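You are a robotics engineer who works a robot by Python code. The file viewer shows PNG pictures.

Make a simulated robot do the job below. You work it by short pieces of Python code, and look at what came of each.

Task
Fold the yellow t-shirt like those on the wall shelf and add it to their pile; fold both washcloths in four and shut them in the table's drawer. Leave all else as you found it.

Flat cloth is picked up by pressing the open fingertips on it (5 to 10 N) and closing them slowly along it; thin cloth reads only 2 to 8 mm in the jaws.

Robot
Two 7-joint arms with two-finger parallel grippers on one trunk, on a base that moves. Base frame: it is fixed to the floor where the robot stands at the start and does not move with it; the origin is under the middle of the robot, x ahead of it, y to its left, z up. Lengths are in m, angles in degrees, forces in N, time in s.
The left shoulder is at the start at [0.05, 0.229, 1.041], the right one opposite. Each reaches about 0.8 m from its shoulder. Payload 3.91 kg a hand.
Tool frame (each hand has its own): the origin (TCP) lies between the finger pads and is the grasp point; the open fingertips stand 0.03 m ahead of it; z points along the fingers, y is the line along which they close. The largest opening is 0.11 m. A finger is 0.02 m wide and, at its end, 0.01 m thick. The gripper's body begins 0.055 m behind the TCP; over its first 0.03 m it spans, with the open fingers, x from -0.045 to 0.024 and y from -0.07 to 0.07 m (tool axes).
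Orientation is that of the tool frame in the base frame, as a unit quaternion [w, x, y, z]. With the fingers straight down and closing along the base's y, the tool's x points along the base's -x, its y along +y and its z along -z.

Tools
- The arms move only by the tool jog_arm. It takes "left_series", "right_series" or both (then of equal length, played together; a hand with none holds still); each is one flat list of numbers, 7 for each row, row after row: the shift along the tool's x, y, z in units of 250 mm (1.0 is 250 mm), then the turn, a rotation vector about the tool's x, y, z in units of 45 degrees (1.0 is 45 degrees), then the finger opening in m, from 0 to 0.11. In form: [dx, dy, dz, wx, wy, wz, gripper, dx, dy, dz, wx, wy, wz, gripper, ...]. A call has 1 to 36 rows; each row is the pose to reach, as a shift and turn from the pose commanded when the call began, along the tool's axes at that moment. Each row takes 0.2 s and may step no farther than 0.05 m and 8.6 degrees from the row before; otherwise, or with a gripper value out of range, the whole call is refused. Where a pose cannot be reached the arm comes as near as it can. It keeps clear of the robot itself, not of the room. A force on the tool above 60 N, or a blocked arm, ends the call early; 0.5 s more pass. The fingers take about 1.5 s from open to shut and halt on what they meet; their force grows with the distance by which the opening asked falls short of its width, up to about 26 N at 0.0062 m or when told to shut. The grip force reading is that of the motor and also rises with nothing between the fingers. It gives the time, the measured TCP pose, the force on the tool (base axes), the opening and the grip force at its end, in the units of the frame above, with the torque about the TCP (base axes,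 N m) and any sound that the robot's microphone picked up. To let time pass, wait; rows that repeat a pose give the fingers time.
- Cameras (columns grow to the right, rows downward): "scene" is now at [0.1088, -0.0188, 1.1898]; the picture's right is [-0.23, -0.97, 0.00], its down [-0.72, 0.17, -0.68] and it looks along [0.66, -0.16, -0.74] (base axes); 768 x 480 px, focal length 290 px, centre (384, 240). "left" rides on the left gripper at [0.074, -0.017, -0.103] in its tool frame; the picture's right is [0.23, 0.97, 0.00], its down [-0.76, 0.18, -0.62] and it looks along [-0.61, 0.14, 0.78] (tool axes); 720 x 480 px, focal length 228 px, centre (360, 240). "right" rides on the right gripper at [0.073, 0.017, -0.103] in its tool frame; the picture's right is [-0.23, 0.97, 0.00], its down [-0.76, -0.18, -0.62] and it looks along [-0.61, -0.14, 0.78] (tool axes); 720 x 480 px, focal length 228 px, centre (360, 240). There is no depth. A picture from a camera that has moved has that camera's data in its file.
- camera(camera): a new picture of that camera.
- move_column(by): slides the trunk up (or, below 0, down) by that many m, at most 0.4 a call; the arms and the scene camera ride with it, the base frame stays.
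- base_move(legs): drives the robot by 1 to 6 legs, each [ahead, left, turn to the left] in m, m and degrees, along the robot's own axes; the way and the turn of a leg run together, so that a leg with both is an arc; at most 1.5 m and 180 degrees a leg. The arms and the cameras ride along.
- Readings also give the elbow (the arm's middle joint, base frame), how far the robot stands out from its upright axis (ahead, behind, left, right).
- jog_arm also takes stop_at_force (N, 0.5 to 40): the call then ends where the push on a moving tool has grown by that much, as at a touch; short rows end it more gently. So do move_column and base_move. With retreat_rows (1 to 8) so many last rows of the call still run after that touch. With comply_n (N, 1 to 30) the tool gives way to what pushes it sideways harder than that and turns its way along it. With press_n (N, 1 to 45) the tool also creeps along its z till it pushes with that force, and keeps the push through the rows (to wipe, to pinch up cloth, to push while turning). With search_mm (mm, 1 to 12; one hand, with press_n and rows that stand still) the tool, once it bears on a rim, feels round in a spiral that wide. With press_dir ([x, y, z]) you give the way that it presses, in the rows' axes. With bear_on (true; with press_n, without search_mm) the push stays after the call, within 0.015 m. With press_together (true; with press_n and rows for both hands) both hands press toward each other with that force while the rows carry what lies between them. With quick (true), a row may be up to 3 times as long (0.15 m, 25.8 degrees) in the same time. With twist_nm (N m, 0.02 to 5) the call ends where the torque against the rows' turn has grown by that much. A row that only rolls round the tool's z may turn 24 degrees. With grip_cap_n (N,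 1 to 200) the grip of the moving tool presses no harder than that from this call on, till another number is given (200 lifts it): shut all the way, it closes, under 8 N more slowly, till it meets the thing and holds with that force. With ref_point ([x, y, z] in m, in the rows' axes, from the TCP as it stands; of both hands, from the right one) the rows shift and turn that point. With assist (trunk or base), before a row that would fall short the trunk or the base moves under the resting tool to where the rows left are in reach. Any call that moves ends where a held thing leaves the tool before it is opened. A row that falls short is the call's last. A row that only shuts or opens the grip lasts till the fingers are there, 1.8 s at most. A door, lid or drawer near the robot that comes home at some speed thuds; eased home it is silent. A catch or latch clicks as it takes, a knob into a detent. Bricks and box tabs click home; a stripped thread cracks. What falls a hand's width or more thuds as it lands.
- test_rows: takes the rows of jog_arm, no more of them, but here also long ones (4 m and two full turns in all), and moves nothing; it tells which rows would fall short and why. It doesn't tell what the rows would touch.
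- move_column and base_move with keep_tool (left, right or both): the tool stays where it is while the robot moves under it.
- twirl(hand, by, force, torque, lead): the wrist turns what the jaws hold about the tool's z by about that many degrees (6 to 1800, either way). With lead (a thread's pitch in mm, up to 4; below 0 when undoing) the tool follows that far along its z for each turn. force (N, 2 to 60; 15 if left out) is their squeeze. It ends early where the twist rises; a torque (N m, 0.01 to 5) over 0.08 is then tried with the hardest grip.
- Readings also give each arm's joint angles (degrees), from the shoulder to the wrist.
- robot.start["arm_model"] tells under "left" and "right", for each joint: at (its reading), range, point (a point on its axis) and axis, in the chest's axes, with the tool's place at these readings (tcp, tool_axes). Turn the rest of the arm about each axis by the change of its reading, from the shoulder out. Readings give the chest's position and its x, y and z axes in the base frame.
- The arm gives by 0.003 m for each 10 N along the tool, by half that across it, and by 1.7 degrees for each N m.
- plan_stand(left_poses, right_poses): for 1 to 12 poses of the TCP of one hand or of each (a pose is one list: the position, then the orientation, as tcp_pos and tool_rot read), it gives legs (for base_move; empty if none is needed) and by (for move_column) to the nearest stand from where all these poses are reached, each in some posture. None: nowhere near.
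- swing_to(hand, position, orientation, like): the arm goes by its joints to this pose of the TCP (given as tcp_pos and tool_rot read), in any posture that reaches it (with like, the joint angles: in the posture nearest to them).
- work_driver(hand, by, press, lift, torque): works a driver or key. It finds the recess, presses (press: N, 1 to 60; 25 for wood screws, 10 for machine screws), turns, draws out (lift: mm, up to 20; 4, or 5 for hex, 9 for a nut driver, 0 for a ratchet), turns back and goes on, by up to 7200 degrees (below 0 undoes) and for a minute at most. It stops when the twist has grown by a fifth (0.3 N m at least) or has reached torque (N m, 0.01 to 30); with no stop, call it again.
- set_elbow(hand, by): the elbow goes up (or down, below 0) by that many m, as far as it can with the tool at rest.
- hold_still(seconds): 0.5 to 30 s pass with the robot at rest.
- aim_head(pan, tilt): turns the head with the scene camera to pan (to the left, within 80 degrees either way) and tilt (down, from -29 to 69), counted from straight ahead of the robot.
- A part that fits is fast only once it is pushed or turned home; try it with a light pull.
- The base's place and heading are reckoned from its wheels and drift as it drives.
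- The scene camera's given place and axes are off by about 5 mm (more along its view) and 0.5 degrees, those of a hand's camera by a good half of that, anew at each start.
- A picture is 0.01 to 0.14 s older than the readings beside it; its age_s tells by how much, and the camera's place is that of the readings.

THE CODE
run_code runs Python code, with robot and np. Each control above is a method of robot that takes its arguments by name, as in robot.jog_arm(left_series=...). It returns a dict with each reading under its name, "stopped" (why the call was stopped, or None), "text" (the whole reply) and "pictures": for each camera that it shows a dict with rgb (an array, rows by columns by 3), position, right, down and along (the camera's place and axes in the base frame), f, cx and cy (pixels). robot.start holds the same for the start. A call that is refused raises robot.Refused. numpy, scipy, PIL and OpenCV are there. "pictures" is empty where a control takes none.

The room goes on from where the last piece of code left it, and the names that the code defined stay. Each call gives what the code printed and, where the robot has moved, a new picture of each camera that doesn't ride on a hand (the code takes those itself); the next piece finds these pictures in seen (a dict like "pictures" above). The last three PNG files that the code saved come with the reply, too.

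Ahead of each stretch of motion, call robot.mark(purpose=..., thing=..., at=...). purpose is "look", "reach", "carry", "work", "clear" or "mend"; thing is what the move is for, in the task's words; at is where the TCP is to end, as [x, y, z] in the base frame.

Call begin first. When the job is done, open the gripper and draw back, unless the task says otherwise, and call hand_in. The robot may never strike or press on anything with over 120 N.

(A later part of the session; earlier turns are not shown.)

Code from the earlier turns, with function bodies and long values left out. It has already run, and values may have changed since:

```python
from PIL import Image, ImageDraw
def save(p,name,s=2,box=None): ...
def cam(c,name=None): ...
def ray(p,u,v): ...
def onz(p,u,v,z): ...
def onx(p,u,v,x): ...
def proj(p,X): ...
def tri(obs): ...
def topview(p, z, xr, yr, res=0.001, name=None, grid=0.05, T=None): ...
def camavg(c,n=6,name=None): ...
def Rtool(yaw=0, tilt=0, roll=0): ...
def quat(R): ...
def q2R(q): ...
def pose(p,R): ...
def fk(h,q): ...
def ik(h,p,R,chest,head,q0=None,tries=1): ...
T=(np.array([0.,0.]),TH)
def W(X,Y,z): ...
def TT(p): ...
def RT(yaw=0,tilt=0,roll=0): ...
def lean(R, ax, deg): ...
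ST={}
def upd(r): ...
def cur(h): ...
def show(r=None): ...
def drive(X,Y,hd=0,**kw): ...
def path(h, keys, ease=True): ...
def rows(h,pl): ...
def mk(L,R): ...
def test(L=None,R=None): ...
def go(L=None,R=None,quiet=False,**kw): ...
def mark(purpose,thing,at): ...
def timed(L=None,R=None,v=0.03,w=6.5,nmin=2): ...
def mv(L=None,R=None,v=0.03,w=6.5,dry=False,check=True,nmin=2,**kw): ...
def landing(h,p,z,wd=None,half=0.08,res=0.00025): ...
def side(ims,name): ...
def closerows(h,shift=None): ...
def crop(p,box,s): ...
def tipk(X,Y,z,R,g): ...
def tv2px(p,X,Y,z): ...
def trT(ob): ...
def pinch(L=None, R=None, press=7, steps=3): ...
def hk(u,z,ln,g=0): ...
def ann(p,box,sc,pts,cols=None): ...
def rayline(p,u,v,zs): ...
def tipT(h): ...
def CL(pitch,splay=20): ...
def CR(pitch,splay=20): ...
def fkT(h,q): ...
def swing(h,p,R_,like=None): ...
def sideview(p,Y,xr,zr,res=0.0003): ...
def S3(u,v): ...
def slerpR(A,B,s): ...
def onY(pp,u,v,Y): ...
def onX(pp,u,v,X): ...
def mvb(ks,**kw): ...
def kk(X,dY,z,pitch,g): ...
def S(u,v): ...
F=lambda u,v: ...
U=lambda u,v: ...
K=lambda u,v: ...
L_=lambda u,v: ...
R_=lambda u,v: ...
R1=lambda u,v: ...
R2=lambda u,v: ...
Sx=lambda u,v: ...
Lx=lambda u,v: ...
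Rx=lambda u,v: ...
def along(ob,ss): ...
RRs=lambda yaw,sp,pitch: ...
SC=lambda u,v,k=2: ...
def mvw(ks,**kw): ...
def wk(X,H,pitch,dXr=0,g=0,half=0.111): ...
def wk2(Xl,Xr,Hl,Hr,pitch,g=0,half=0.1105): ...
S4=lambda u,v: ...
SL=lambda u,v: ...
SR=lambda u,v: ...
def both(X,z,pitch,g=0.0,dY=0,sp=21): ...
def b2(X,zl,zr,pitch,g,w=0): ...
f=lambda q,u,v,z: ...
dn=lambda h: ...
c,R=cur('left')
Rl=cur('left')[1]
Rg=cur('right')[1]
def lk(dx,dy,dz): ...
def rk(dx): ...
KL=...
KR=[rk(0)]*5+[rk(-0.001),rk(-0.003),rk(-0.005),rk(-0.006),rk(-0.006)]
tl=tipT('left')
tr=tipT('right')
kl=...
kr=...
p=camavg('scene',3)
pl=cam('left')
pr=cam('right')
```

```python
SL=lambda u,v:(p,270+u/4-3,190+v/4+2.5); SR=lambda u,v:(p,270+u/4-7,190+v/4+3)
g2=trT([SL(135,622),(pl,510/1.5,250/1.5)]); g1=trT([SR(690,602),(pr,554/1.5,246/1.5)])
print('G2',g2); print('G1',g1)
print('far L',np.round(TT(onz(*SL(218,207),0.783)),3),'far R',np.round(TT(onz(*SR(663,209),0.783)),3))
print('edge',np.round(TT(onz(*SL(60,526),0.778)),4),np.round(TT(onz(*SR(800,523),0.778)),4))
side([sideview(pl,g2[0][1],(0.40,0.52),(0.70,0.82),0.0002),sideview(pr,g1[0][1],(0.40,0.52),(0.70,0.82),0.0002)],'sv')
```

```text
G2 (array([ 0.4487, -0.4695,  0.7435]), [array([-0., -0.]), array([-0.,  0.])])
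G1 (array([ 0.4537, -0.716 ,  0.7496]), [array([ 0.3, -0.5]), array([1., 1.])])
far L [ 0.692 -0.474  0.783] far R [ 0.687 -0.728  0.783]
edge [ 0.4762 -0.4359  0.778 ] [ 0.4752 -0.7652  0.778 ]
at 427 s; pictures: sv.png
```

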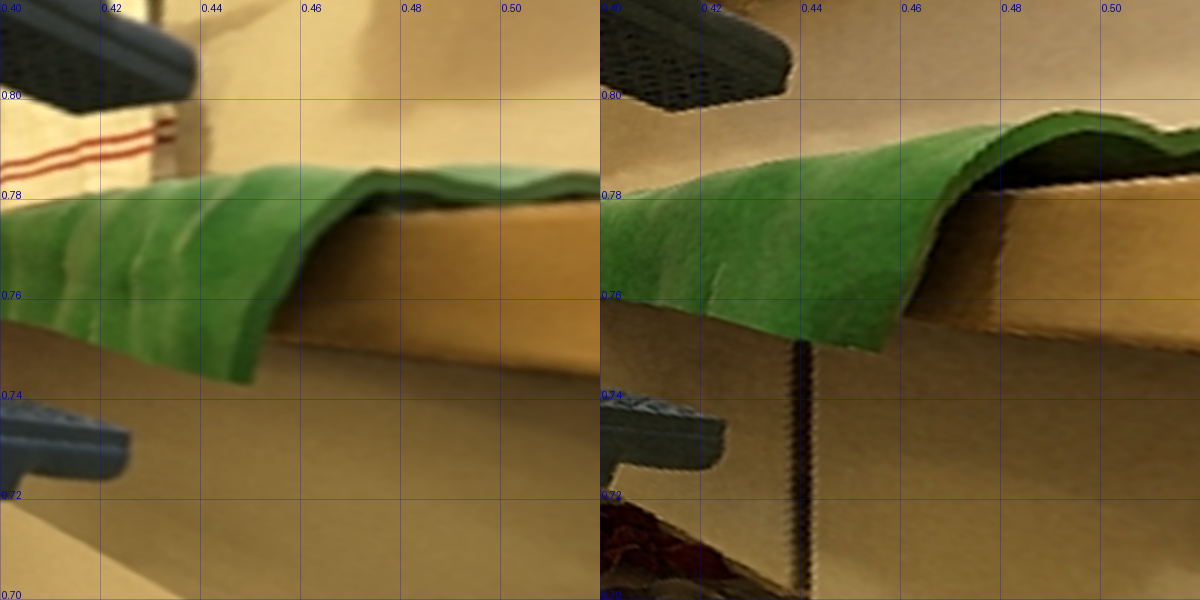

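```python
YL,YR=-0.490,-0.696
def lowk(h,X,z,g,Y,pitch=80,sp=20):
    # key from the inner edge of the lower fingertip
    R=CL(pitch,sp) if h=='left' else CR(pitch,sp); s,c=np.cos(np.radians(pitch)),np.sin(np.radians(pitch))
    return tipk(X+s*g/2,Y,z+c*g/2,R,g)
mark('reach','green washcloth',lowk('right',0.454,0.783,0,YR)[0])
r=mv([lowk('left',0.468,0.7335,0.07,YL)],[lowk('right',0.471,0.736,0.07,YR)],v=0.018)
P=[(0.467,0.742,0.06),(0.457,0.754,0.047),(0.451,0.767,0.033),(0.450,0.778,0.02),(0.450,0.783,0.013)]
r=go([lowk('left',X,z,g,YL) for X,z,g in P],[lowk('right',X+0.004,z+0.002,g,YR) for X,z,g in P])
pl=cam('left'); pr=cam('right'); p=cam('scene')
side([Image.fromarray(pl['rgb'][100:300,260:460]).resize((600,600),Image.BICUBIC),Image.fromarray(pr['rgb'][100:300,260:460]).resize((600,600),Image.BICUBIC)],'m'); save(p,'s',4,(270,190,510,380))
```

```text
left T [ 0.4473 -0.4798  0.7729] z [ 0.92 -0.34 -0.17] y [0.18 0.   0.98] F [ 0.9  2.6 -2.6] w 0.0708 gf 0.1 q [  42.   56. -102.  125.  -56.  -62.   23.] elb [ 0.23 -0.14  0.93]
right T [ 0.4507 -0.7067  0.7764] z [ 0.93  0.34 -0.17] y [-0.18 -0.   -0.98] F [0.1 0.3 0.4] w 0.0706 gf 0.1 q [ 33.  46. -90. 123. -51. -61.  10.] elb [ 0.23 -1.06  0.88]
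t 428.6 chest [ 0.053 -0.619  1.073] head -0.3 []
left T [ 0.4233 -0.4796  0.7946] z [ 0.93 -0.34 -0.16] y [ 0.17 -0.01  0.99] F [ 0.9  2.4 -2.9] w 0.0127 gf 0.1 q [  41.   59. -102.  132.  -56.  -64.   19.] elb [ 0.22 -0.14  0.94]
right T [ 0.4268 -0.7066  0.796 ] z [ 0.93  0.34 -0.16] y [-0.17  0.   -0.99] F [0.4 0.2 0.2] w 0.013 gf 0.1 q [ 31.  48. -90. 129. -52. -65.   7.] elb [ 0.22 -1.06  0.88]
t 430.2 chest [ 0.053 -0.619  1.073] head -0.3 []
at 430 s; pictures: scene, m.png, s.png
```

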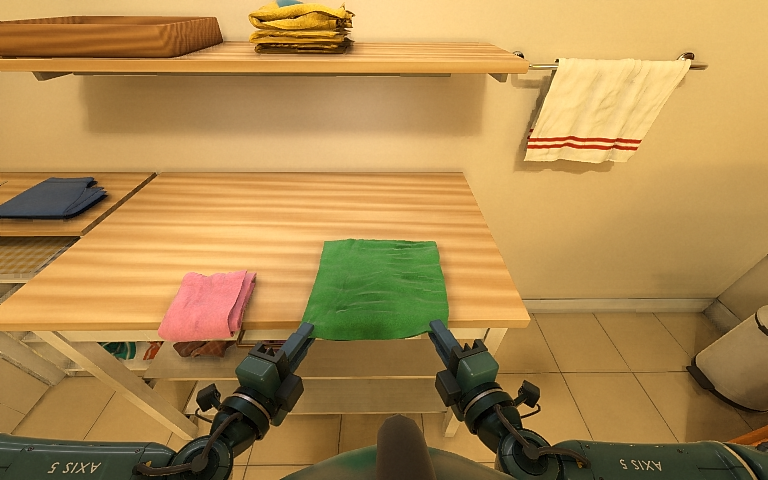

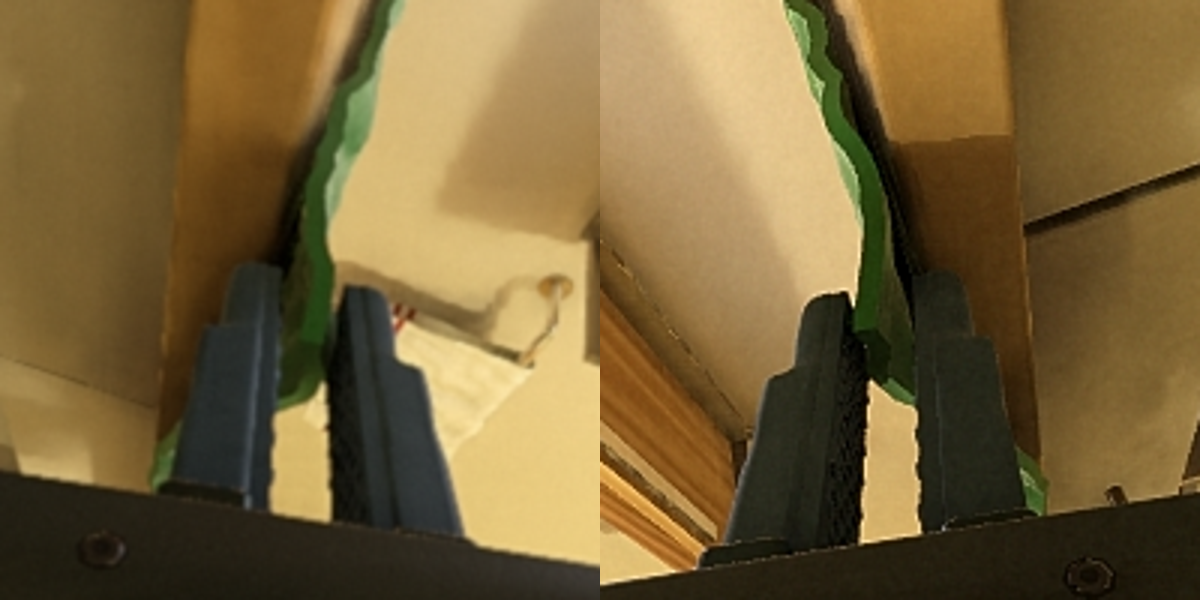

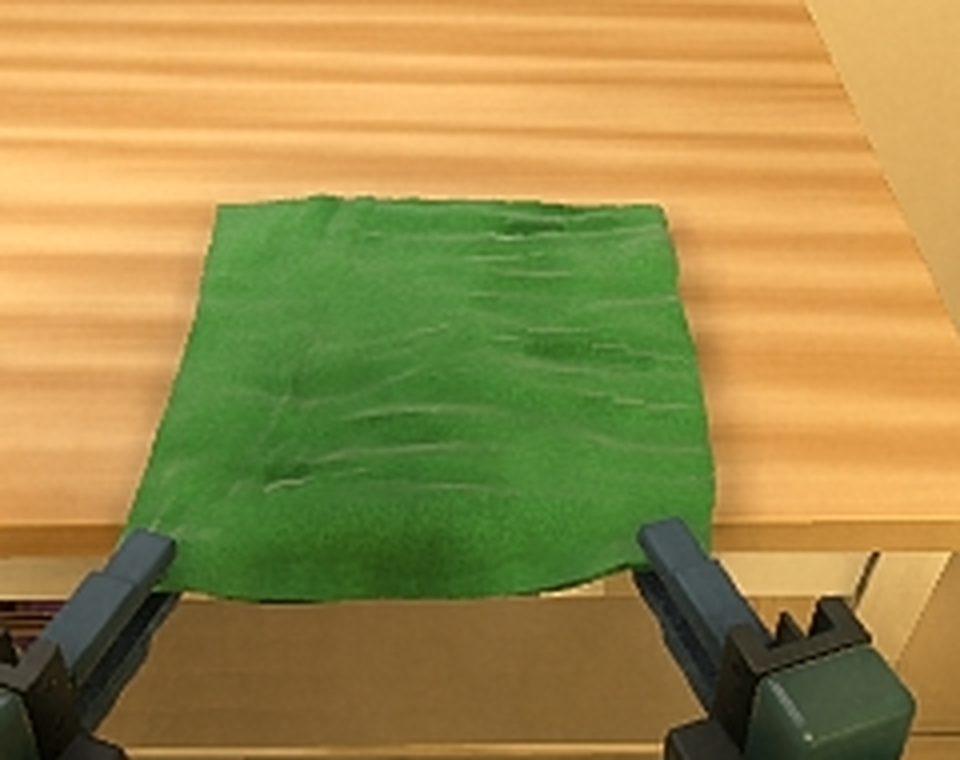

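```python
cl=cur('left'); cr=cur('right'); dz=np.array([0,0,-0.002])
r=go([(cl[0]+dz,cl[1],0.0)]*2,[(cr[0]+dz,cr[1],0.0)]*2)
YL,YR=-0.488,-0.6985
mark('work','green washcloth',both(0.663,0.793,-4,0,-0.007,20)[1][0])
r=mvb([(0.460,0.825,68,0,0,20),(0.495,0.872,46,0,-0.002,20),(0.558,0.89,20,0,-0.004,20),(0.62,0.858,4,0,-0.006,20),(0.652,0.818,-3,0,-0.007,20),(0.662,0.796,-5,0,-0.007,20)],v=[0.014,0.017,0.018,0.018,0.015,0.009],w=6.5)
pl=cam('left'); pr=cam('right'); p=camavg('scene',2)
save(pl,'l',1.5); save(pr,'r',1.5); save(p,'s',4,(270,190,510,340))
```

```text
left T [ 0.4232 -0.4792  0.7924] z [ 0.93 -0.34 -0.16] y [ 0.17 -0.01  0.99] F [ 0.7  2.6 -3. ] w 0.0029 gf 26.0 q [  41.   59. -102.  131.  -56.  -64.   19.] elb [ 0.22 -0.14  0.94]
right T [ 0.4269 -0.7063  0.7938] z [ 0.93  0.34 -0.16] y [-0.17  0.   -0.99] F [0.1 0.3 0.2] w 0.0029 gf 26.0 q [ 31.  48. -90. 129. -52. -64.   8.] elb [ 0.22 -1.06  0.88]
t 430.6 chest [ 0.053 -0.619  1.073] head -0.3 []
left T [ 0.6638 -0.4847  0.8246] z [-0.08 -0.34 -0.94] y [ 1.    0.   -0.09] F [-0.8  0.3  0.6] w 0.0029 gf 25.8 q [ 81.  19. -85.  44. 103. -82. -66.] elb [ 0.4  -0.31  1.03]
right T [ 0.6637 -0.7149  0.8237] z [-0.08  0.34 -0.94] y [-1.   -0.01  0.09] F [0.1 0.1 0.8] w 0.0029 gf 26.3 q [ 76.  12. -68.  41.  86. -87. -64.] elb [ 0.4  -0.89  1.  ]
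t 436.3 chest [ 0.053 -0.62   1.071] head -0.3 []
at 436 s; pictures: scene, l.png, r.png, s.png
```

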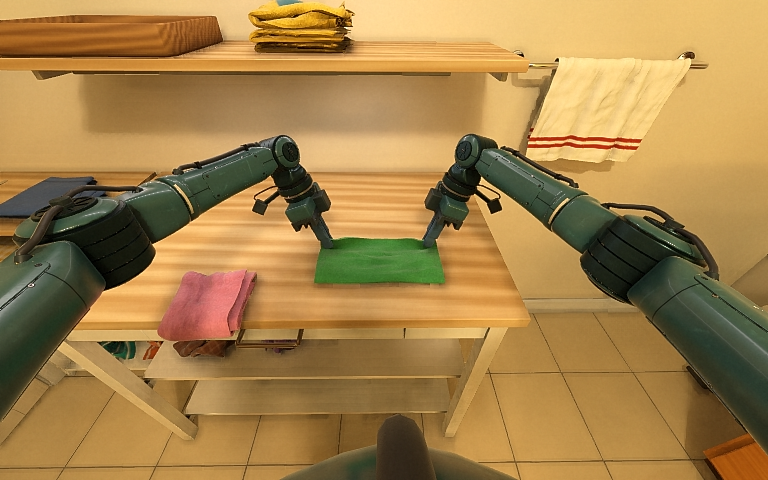

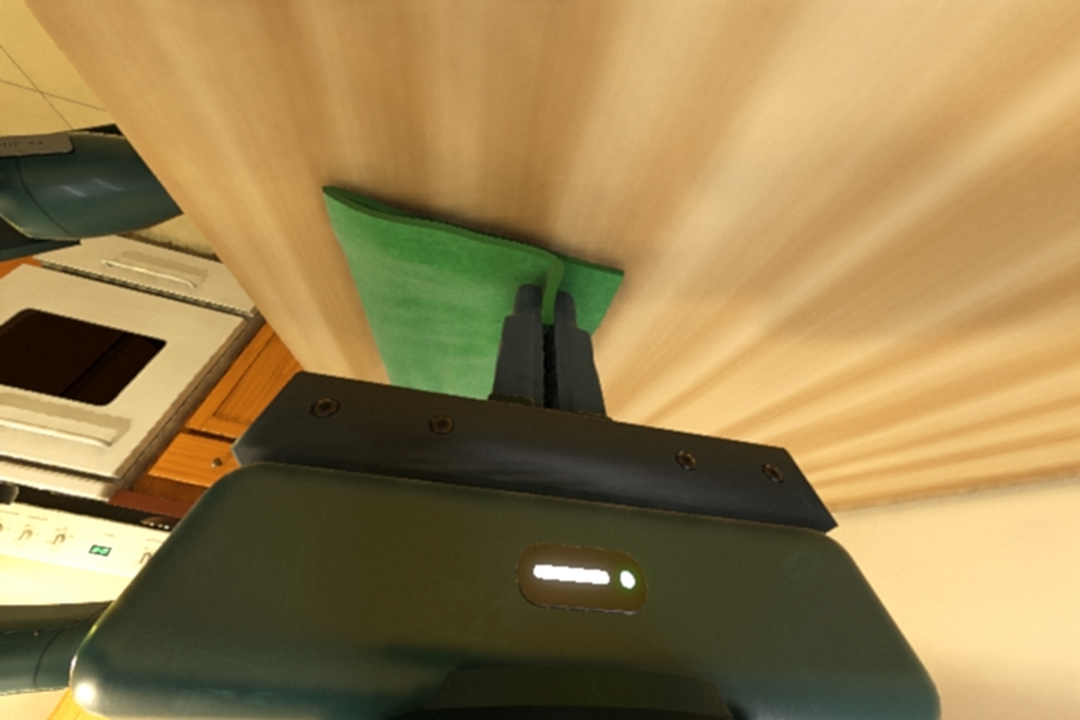

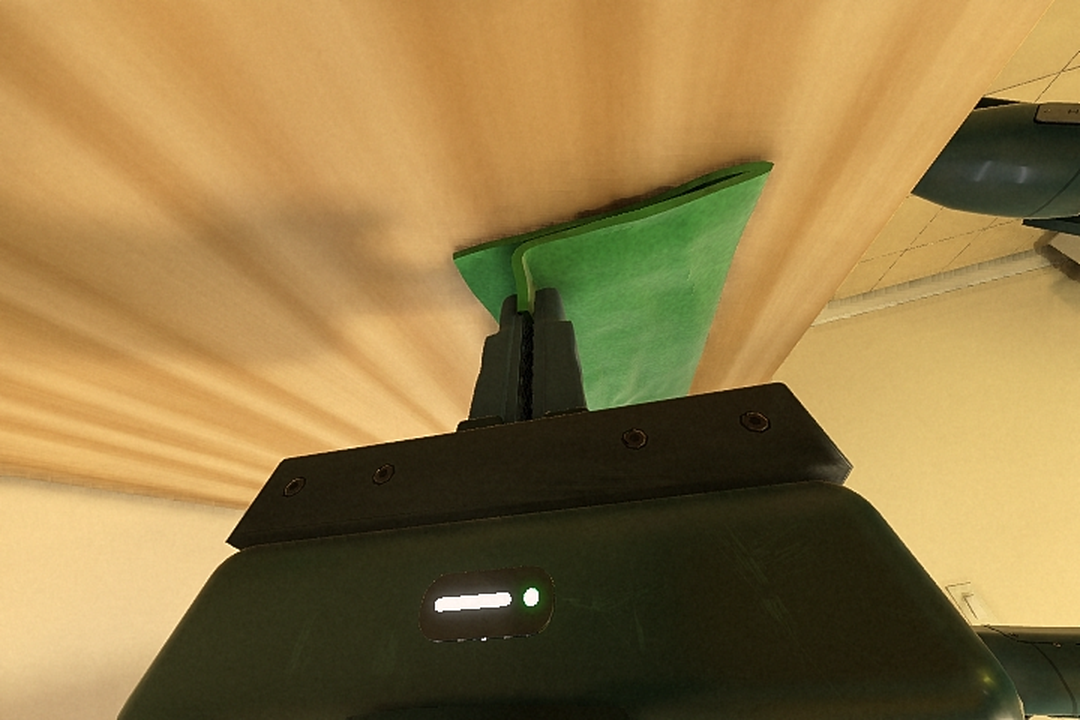

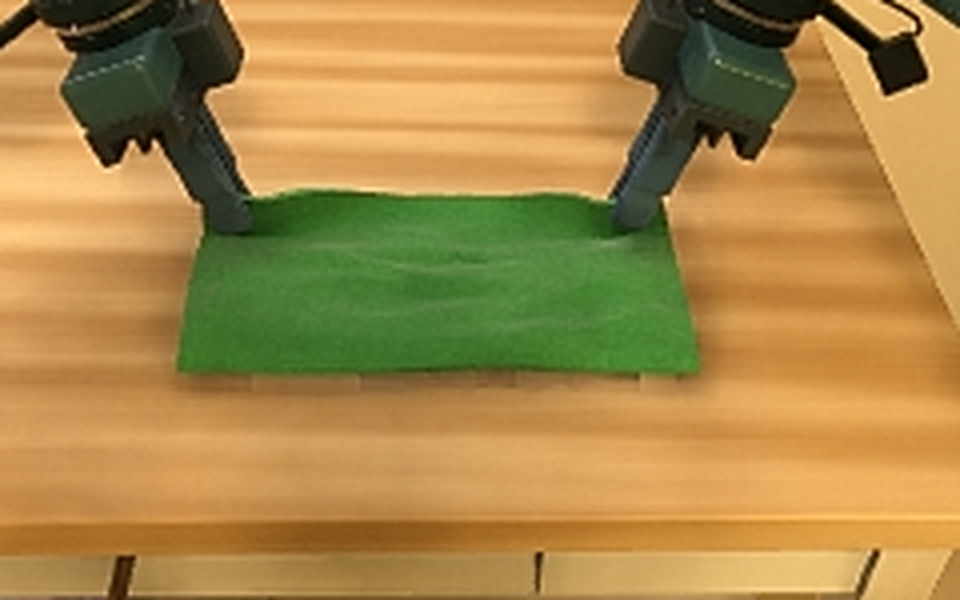

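```python
mark('clear','green washcloth',W(0.68,-0.6,0.87))
def b3(X,zl,zr,pitch,g,w=0): return tipk(X,YL-0.007+w,zl,CL(pitch,20),g),tipk(X,YR-0.007-w,zr,CR(pitch,20),g)
a=[b3(0.664,0.799,0.797,-4,0.014),b3(0.667,0.80,0.798,-3,0.02),b3(0.676,0.801,0.799,0,0.02),b3(0.686,0.802,0.80,3,0.02),b3(0.696,0.805,0.803,6,0.02),b3(0.703,0.818,0.816,9,0.024,0.002),b3(0.70,0.84,0.838,11,0.03,0.006)]
r=go([x[0] for x in a],[x[1] for x in a])
pl=cam('left'); pr=cam('right'); p=camavg('scene',3)
save(pl,'l',1.5); save(pr,'r',1.5); topview(p,0.786,(0.52,0.76),(-0.78,-0.42),0.0004,'tv',0.02,T)
```

```text
left T [ 0.696  -0.4788  0.8675] z [ 0.18 -0.34 -0.92] y [0.98 0.   0.19] F [-0.2  0.4 -1.4] w 0.0305 gf 0.1 q [ 85.  25. -85.  55.  97. -70. -64.] elb [ 0.39 -0.28  1.05]
right T [ 0.6953 -0.722   0.8652] z [ 0.18  0.34 -0.92] y [-0.98  0.   -0.19] F [0.3 0.1 0. ] w 0.03 gf 0.1 q [ 78.  18. -69.  53.  82. -77. -61.] elb [ 0.4  -0.93  1.01]
t 438.3 chest [ 0.053 -0.619  1.073] head -0.3 []
at 438 s; pictures: scene, l.png, r.png, tv.png
```

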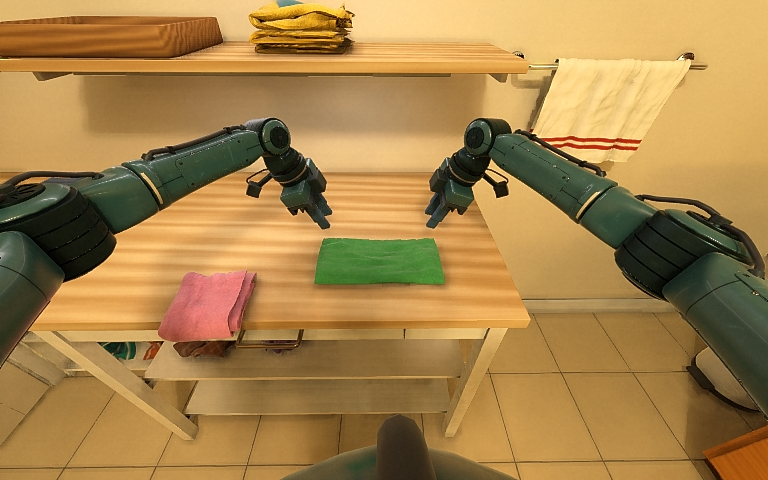

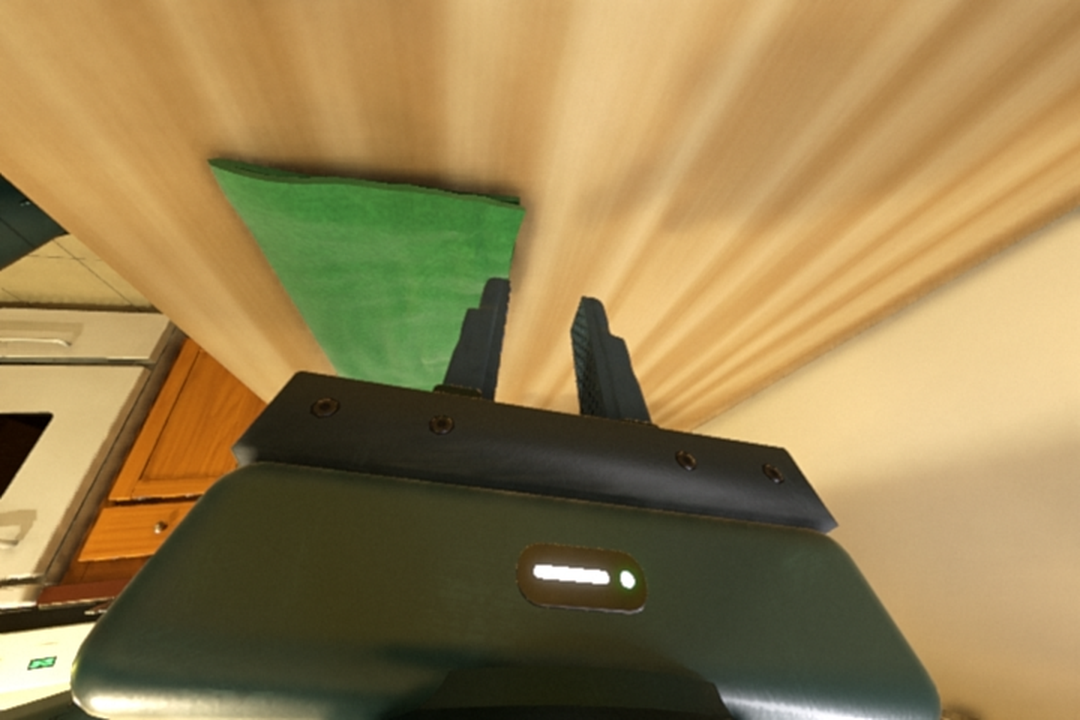

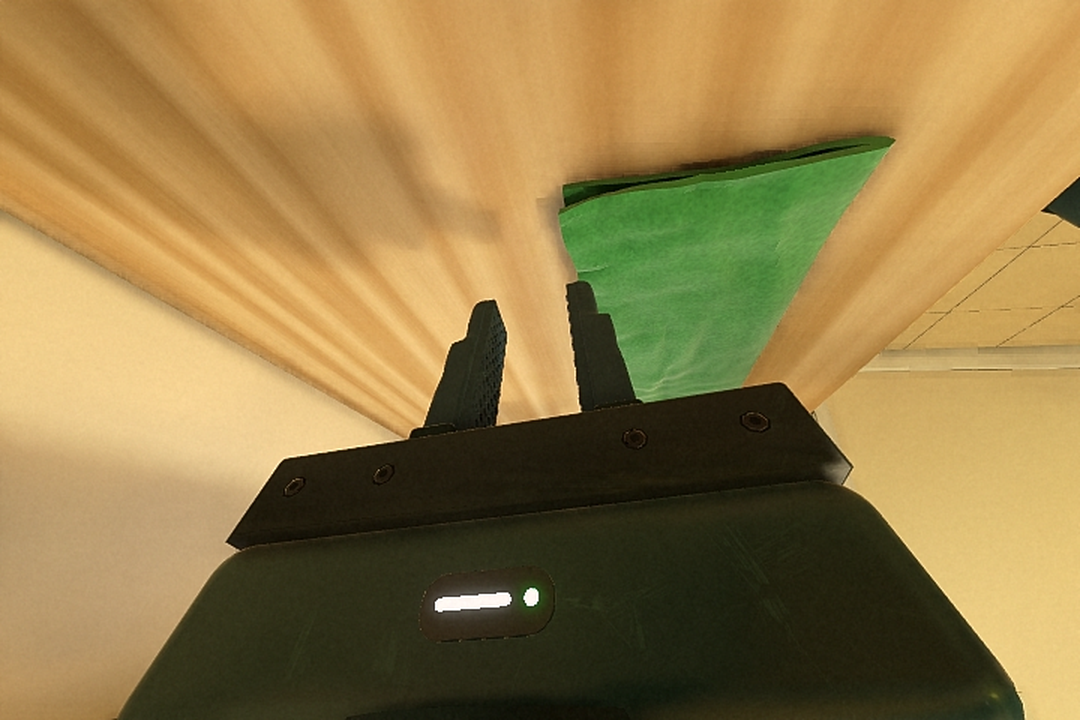

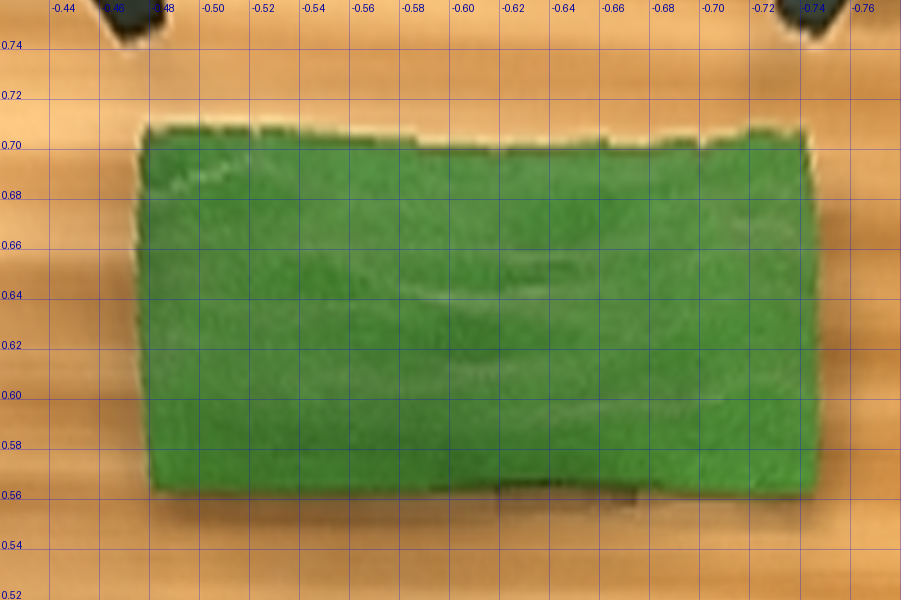

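```python
kl=[(W(0.58,-0.485,0.875),CL(24,20),0.05),(W(0.435,-0.51,0.822),CL(48,22),0.06),tipk(0.418,-0.53,0.771,CL(80),0.065)]
kr=[(W(0.665,-0.67,0.865),RRs(125,13,7),0.06),(W(0.634,-0.61,0.848),RRs(168,3,1),0.10),(W(0.628,-0.598,0.824),RT(180),0.105)]
mark('reach','green washcloth',W(0.628,-0.598,0.815))
r=mv(kl,kr,v=0.025,w=7.2)
r=go(None,[(2,W(0.628,-0.598,0.817),RT(180),0.105),(3,None,None,0.105)],press_n=3.5)
z=TT(cur('right')[0])[2]
mark('work','green washcloth',W(0.575,-0.592,z))
r=go(None,[(13,W(0.60,-0.594,z),RT(96),0.105),(4,W(0.575,-0.592,z),RT(87),0.105)],press_n=3.5)
p=camavg('scene',3); pl=cam('left'); pr=cam('right')
save(p,'s',4,(270,190,510,380)); save(pl,'l',1.5); topview(pr,0.785,(0.40,0.76),(-0.70,-0.48),0.0004,'tv',0.02,T)
```

```text
left T [ 0.3893 -0.5186  0.7743] z [ 0.92 -0.35 -0.16] y [ 0.17 -0.    0.99] F [ 1.3  2.5 -3.1] w 0.0634 gf 0.0 q [  39.   49. -108.  130.  -59.  -74.   16.] elb [ 0.24 -0.17  0.9 ]
right T [ 0.6278 -0.5978  0.8239] z [ 0. -0. -1.] y [ 0. -1.  0.] F [0.2 0.1 0.4] w 0.1058 gf 0.0 q [  80.   -6.  -82.   41.   77.  -89. -134.] elb [ 0.41 -0.8   1.03]
t 442.8 chest [ 0.053 -0.619  1.073] head -0.3 []
left T [ 0.3895 -0.5185  0.7746] z [ 0.92 -0.35 -0.16] y [ 0.17 -0.    0.99] F [ 1.1  2.5 -3.3] w 0.0634 gf 0.1 q [  39.   49. -108.  130.  -59.  -74.   16.] elb [ 0.24 -0.17  0.9 ]
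right T [ 0.6275 -0.5981  0.8139] z [ 0.    0.01 -1.  ] y [ 0.   -1.   -0.01] F [0.1 0.1 2.8] w 0.1032 gf 0.8 q [  79.   -6.  -82.   41.   76.  -88. -134.] elb [ 0.4  -0.8   1.02]
t 444.0 chest [ 0.053 -0.619  1.073] head -0.3 []
left T [ 0.3895 -0.5185  0.7746] z [ 0.92 -0.35 -0.16] y [ 0.17 -0.    0.99] F [ 1.1  2.6 -3.2] w 0.0634 gf 0.1 q [  39.   49. -108.  130.  -59.  -74.   16.] elb [ 0.24 -0.17  0.9 ]
right T [ 0.576  -0.5928  0.8145] z [-0. -0. -1.] y [-1.    0.06  0.  ] F [ 1.9 -0.1  4.5] w 0.1056 gf 0.1 q [ 73.   1. -74.  62.  68. -95. -29.] elb [ 0.4  -0.84  0.99]
t 447.9 chest [ 0.053 -0.619  1.073] head -0.3 []
at 448 s; pictures: scene, s.png, l.png, tv.png
```

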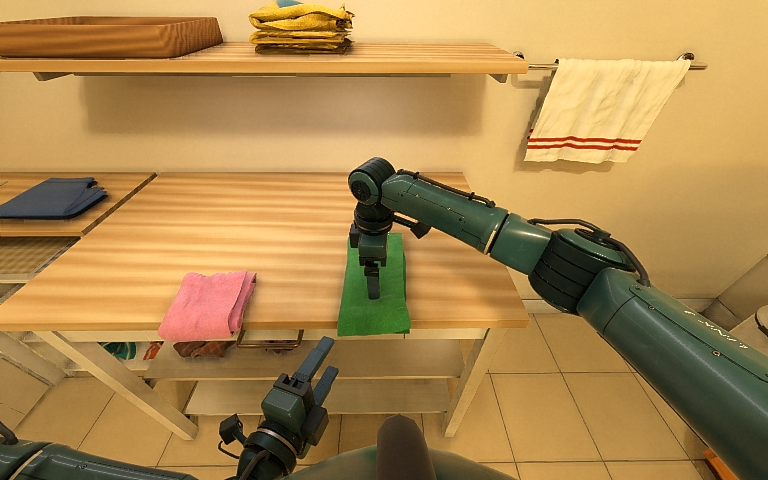

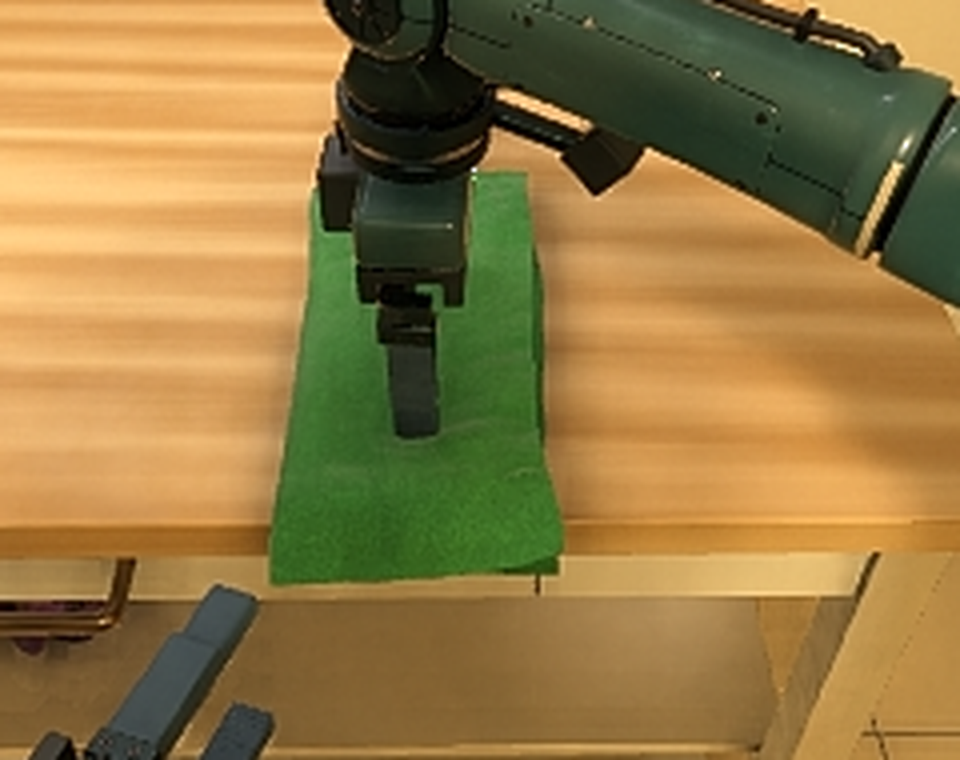

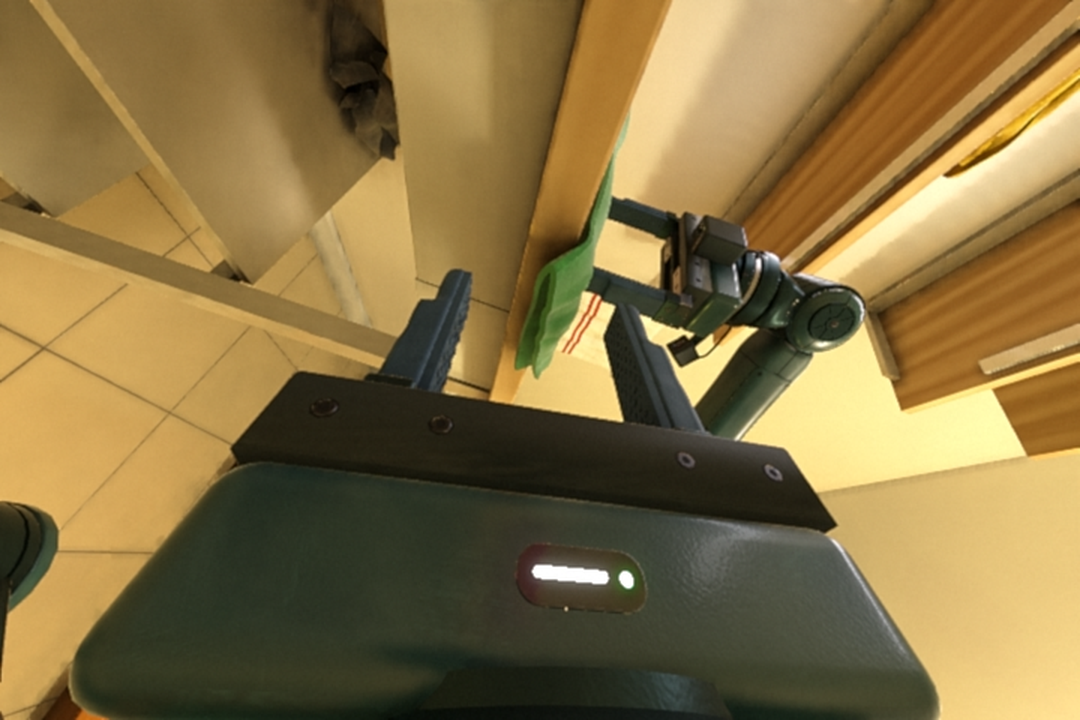

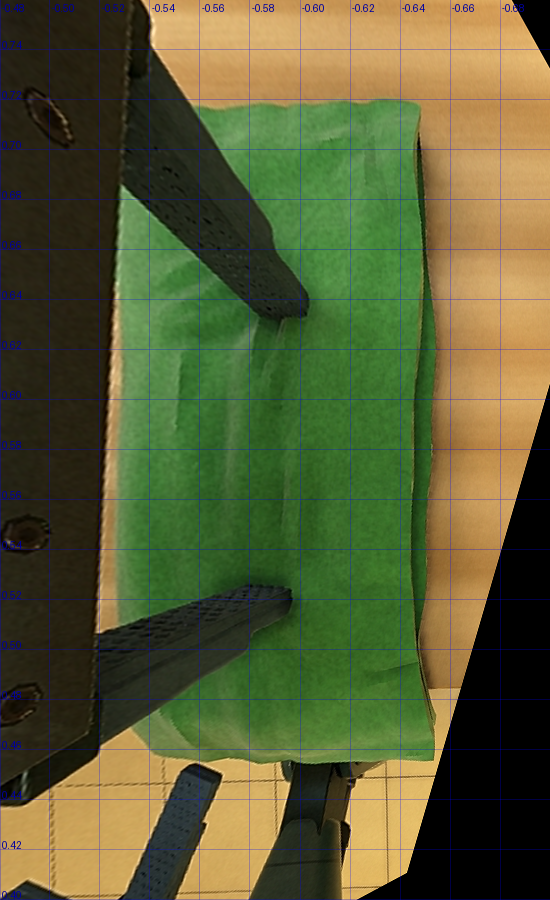

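```python
mark('reach','green washcloth',tipk(0.418,-0.648,0.771,CR(80),0)[0])
kr2=[(W(0.571,-0.595,0.85),CR(4,3),0.09),(W(0.505,-0.635,0.868),CR(24,16),0.07),(W(0.425,-0.665,0.822),CR(50,22),0.065),tipk(0.418,-0.65,0.772,CR(80),0.06)]
r=mv(None,kr2,v=0.027,w=7)
p=camavg('scene',3); pl=cam('left'); pr=cam('right')
save(p,'s',4,(270,190,510,380)); save(pl,'l',4,(280,100,460,280)); save(pr,'r',4,(270,100,450,280))
```

```text
left T [ 0.3896 -0.5186  0.7745] z [ 0.92 -0.35 -0.16] y [ 0.17 -0.    0.99] F [ 1.2  2.5 -3.2] w 0.0634 gf 0.1 q [  39.   49. -108.  130.  -59.  -74.   16.] elb [ 0.24 -0.17  0.9 ]
right T [ 0.3894 -0.6608  0.7754] z [ 0.92  0.35 -0.16] y [-0.17  0.   -0.98] F [0.2 0.5 0.3] w 0.0598 gf 0.2 q [  33.   38. -101.  126.  -56.  -75.    7.] elb [ 0.24 -1.02  0.85]
t 451.6 chest [ 0.053 -0.619  1.073] head -0.3 []
at 452 s; pictures: scene, s.png, l.png, r.png
```

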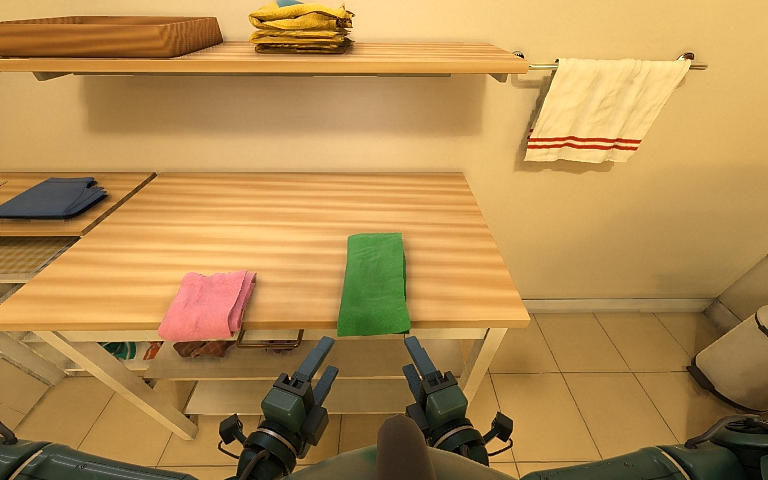

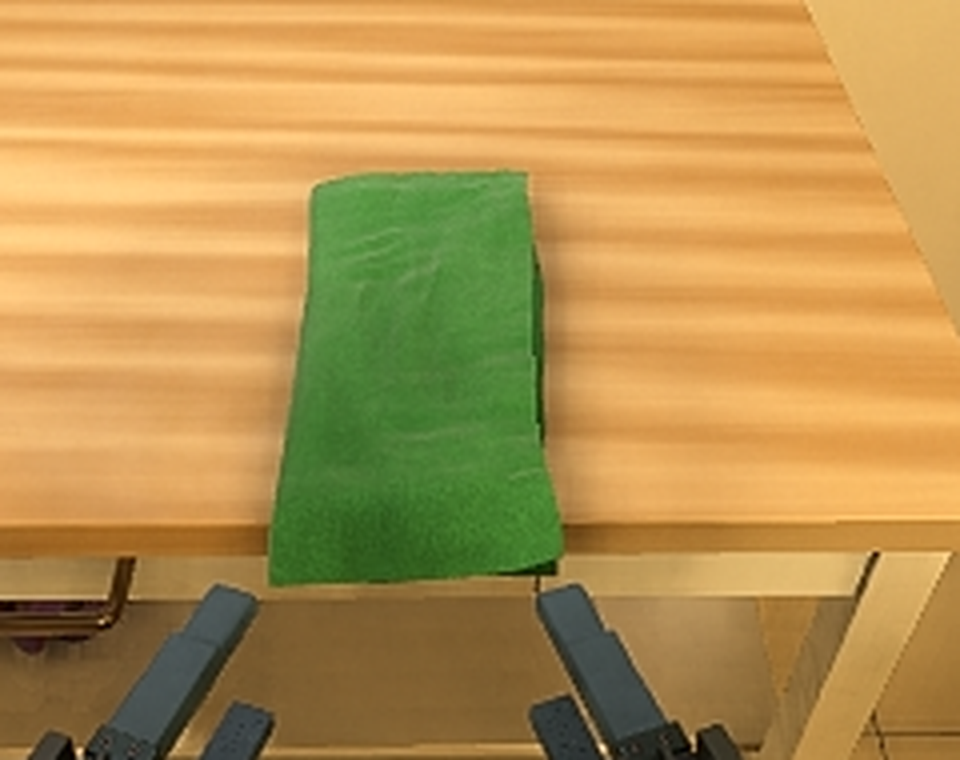

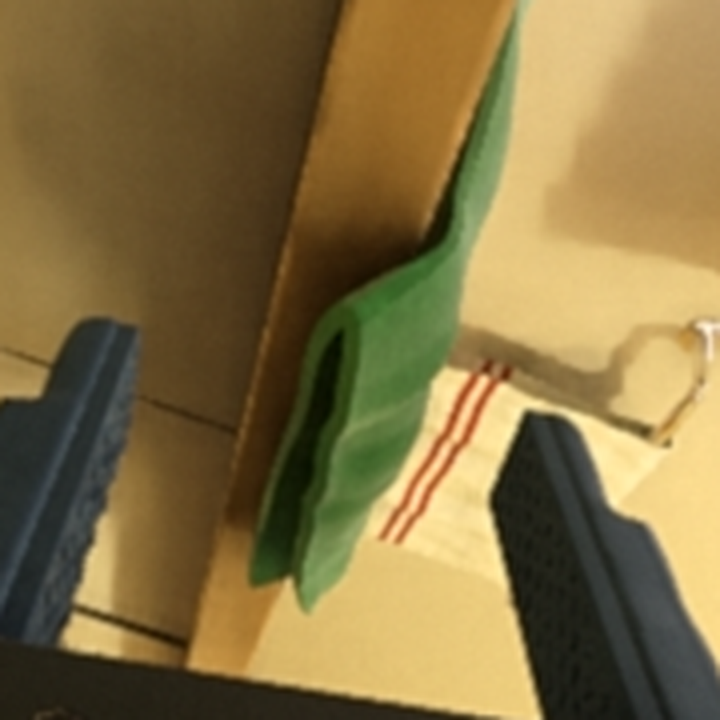

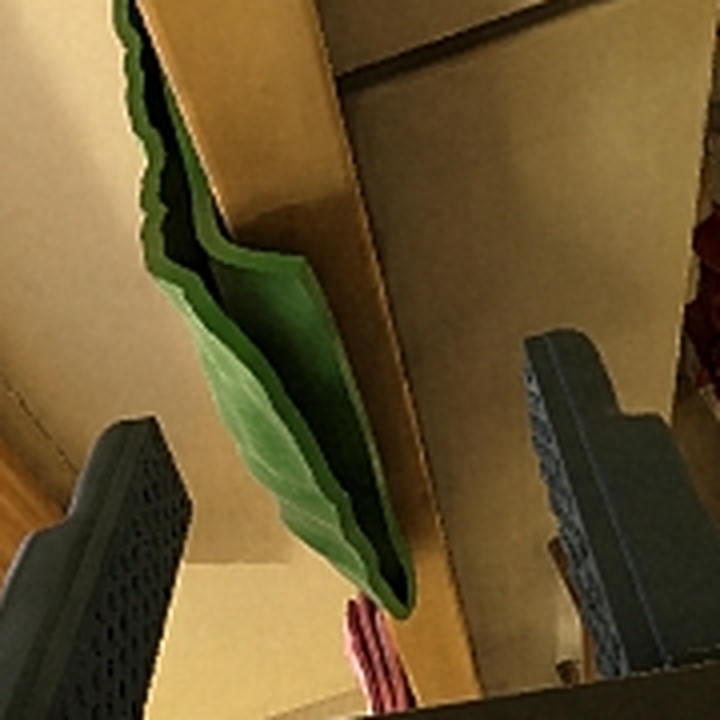

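```python
L4=lambda u,v:(pl,280+u/4,100+v/4); R4=lambda u,v:(pr,270+u/4,100+v/4)
print('fold corner',trT([SL(272,583),L4(340,312)]))
print('bot open',trT([SR(557,573),R4(302,260)]),trT([SL(557,573),L4(254,585)]))
print('top open',trT([SR(563,552),R4(150,268)]),trT([SL(563,552),L4(306,612)]))
print('far L',np.round(TT(onz(*SL(315,185),0.785)),3),'far mid',np.round(TT(onz(*SL(400,172),0.785)),3),'far R',np.round(TT(onz(*SR(526,172),0.785)),3))
side([sideview(pl,-0.55,(0.40,0.52),(0.72,0.82),0.0002),sideview(pr,-0.655,(0.40,0.52),(0.72,0.82),0.0002)],'sv')
```

```text
fold corner (array([ 0.4518, -0.5351,  0.767 ]), [array([0.5, 0.6]), array([ 1.4, -1.3])])
bot open (array([ 0.4541, -0.6538,  0.7711]), [array([ 0. , -0.1]), array([0.1, 0.1])]) (array([ 0.4589, -0.6611,  0.7658]), [array([-0.2, -0.3]), array([-0.4,  0.4])])
top open (array([ 0.4527, -0.6589,  0.7953]), [array([ 2.1, -1.9]), array([4.9, 5.2])]) (array([ 0.4572, -0.663 ,  0.7842]), [array([-0. , -0.1]), array([-0.1,  0. ])])
far L [ 0.708 -0.53   0.785] far mid [ 0.721 -0.581  0.785] far R [ 0.718 -0.648  0.785]
at 452 s; pictures: sv.png
```

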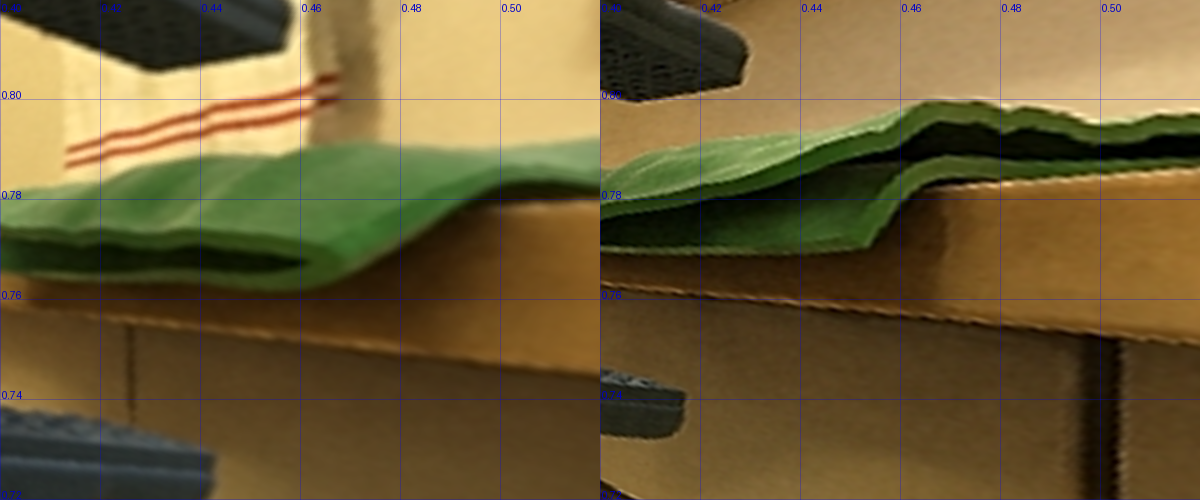

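```python
YL,YR=-0.557,-0.635
mark('reach','green washcloth',lowk('right',0.464,0.783,0,YR)[0])
r=mv([lowk('left',0.466,0.748,0.058,YL)],[lowk('right',0.466,0.75,0.058,YR)],v=0.018)
P=[(0.466,0.759,0.046),(0.464,0.770,0.033),(0.463,0.779,0.02),(0.464,0.782,0.012),(0.465,0.785,0.0),(0.465,0.785,0.0)]
r=go([lowk('left',X,z,g,YL) for X,z,g in P],[lowk('right',X,z+0.002,g,YR) for X,z,g in P])
pl=cam('left'); pr=cam('right')
side([Image.fromarray(pl['rgb'][100:300,260:460]).resize((600,600),Image.BICUBIC),Image.fromarray(pr['rgb'][100:300,260:460]).resize((600,600),Image.BICUBIC)],'m')
if ST['left_width']>0.004 and ST['right_width']>0.004:
    mark('work','green washcloth',both(0.655,0.803,-3,0,0,20)[1][0])
    r=mvb([(0.466,0.825,66,0,0,20),(0.48,0.868,44,0,0,20),(0.508,0.897,22,0,0,20)],v=[0.012,0.014,0.014],w=6.3)
pl=cam('left'); pr=cam('right'); p=camavg('scene',2)
save(pl,'l',1.5); save(pr,'r',1.5)
```

```text
left T [ 0.4438 -0.5465  0.7815] z [ 0.92 -0.34 -0.16] y [0.17 0.   0.99] F [ 0.9  3.  -3.1] w 0.0574 gf 0.1 q [  43.   44. -102.  124.  -49.  -70.   14.] elb [ 0.27 -0.19  0.9 ]
right T [ 0.4433 -0.6448  0.7831] z [ 0.93  0.34 -0.16] y [-0.17  0.   -0.98] F [0.3 0.1 0.2] w 0.0598 gf 0.1 q [ 38.  34. -96. 121. -47. -71.   7.] elb [ 0.27 -1.01  0.86]
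t 453.0 chest [ 0.053 -0.619  1.073] head -0.3 []
left T [ 0.4372 -0.547   0.7901] z [ 0.93 -0.34 -0.16] y [0.17 0.   0.98] F [ 0.9  2.5 -2.5] w 0.0048 gf 26.2 q [  44.   44. -103.  126.  -49.  -72.   13.] elb [ 0.27 -0.19  0.9 ]
right T [ 0.4373 -0.6448  0.7924] z [ 0.93  0.34 -0.17] y [-0.17 -0.01 -0.98] F [0.3 0.7 0.6] w 0.005 gf 26.2 q [ 38.  34. -96. 123. -47. -72.   5.] elb [ 0.27 -1.01  0.86]
t 454.3 chest [ 0.053 -0.619  1.074] head -0.3 []
left T [ 0.4974 -0.5474  0.9235] z [ 0.35 -0.35 -0.87] y [ 0.93 -0.    0.37] F [-0.1  0.3 -1.8] w 0.0048 gf 25.9 q [ 79.  42. -74. 120.  71. -76. -17.] elb [ 0.35 -0.2   1.03]
right T [ 0.4977 -0.6456  0.9232] z [ 0.36  0.35 -0.87] y [-0.93  0.   -0.38] F [0.3 0.7 0.2] w 0.0048 gf 26.1 q [ 66.  28. -60. 116.  60. -90. -18.] elb [ 0.36 -0.98  0.97]
t 457.2 chest [ 0.053 -0.619  1.074] head -0.3 []
at 457 s; pictures: scene, m.png, l.png, r.png
```

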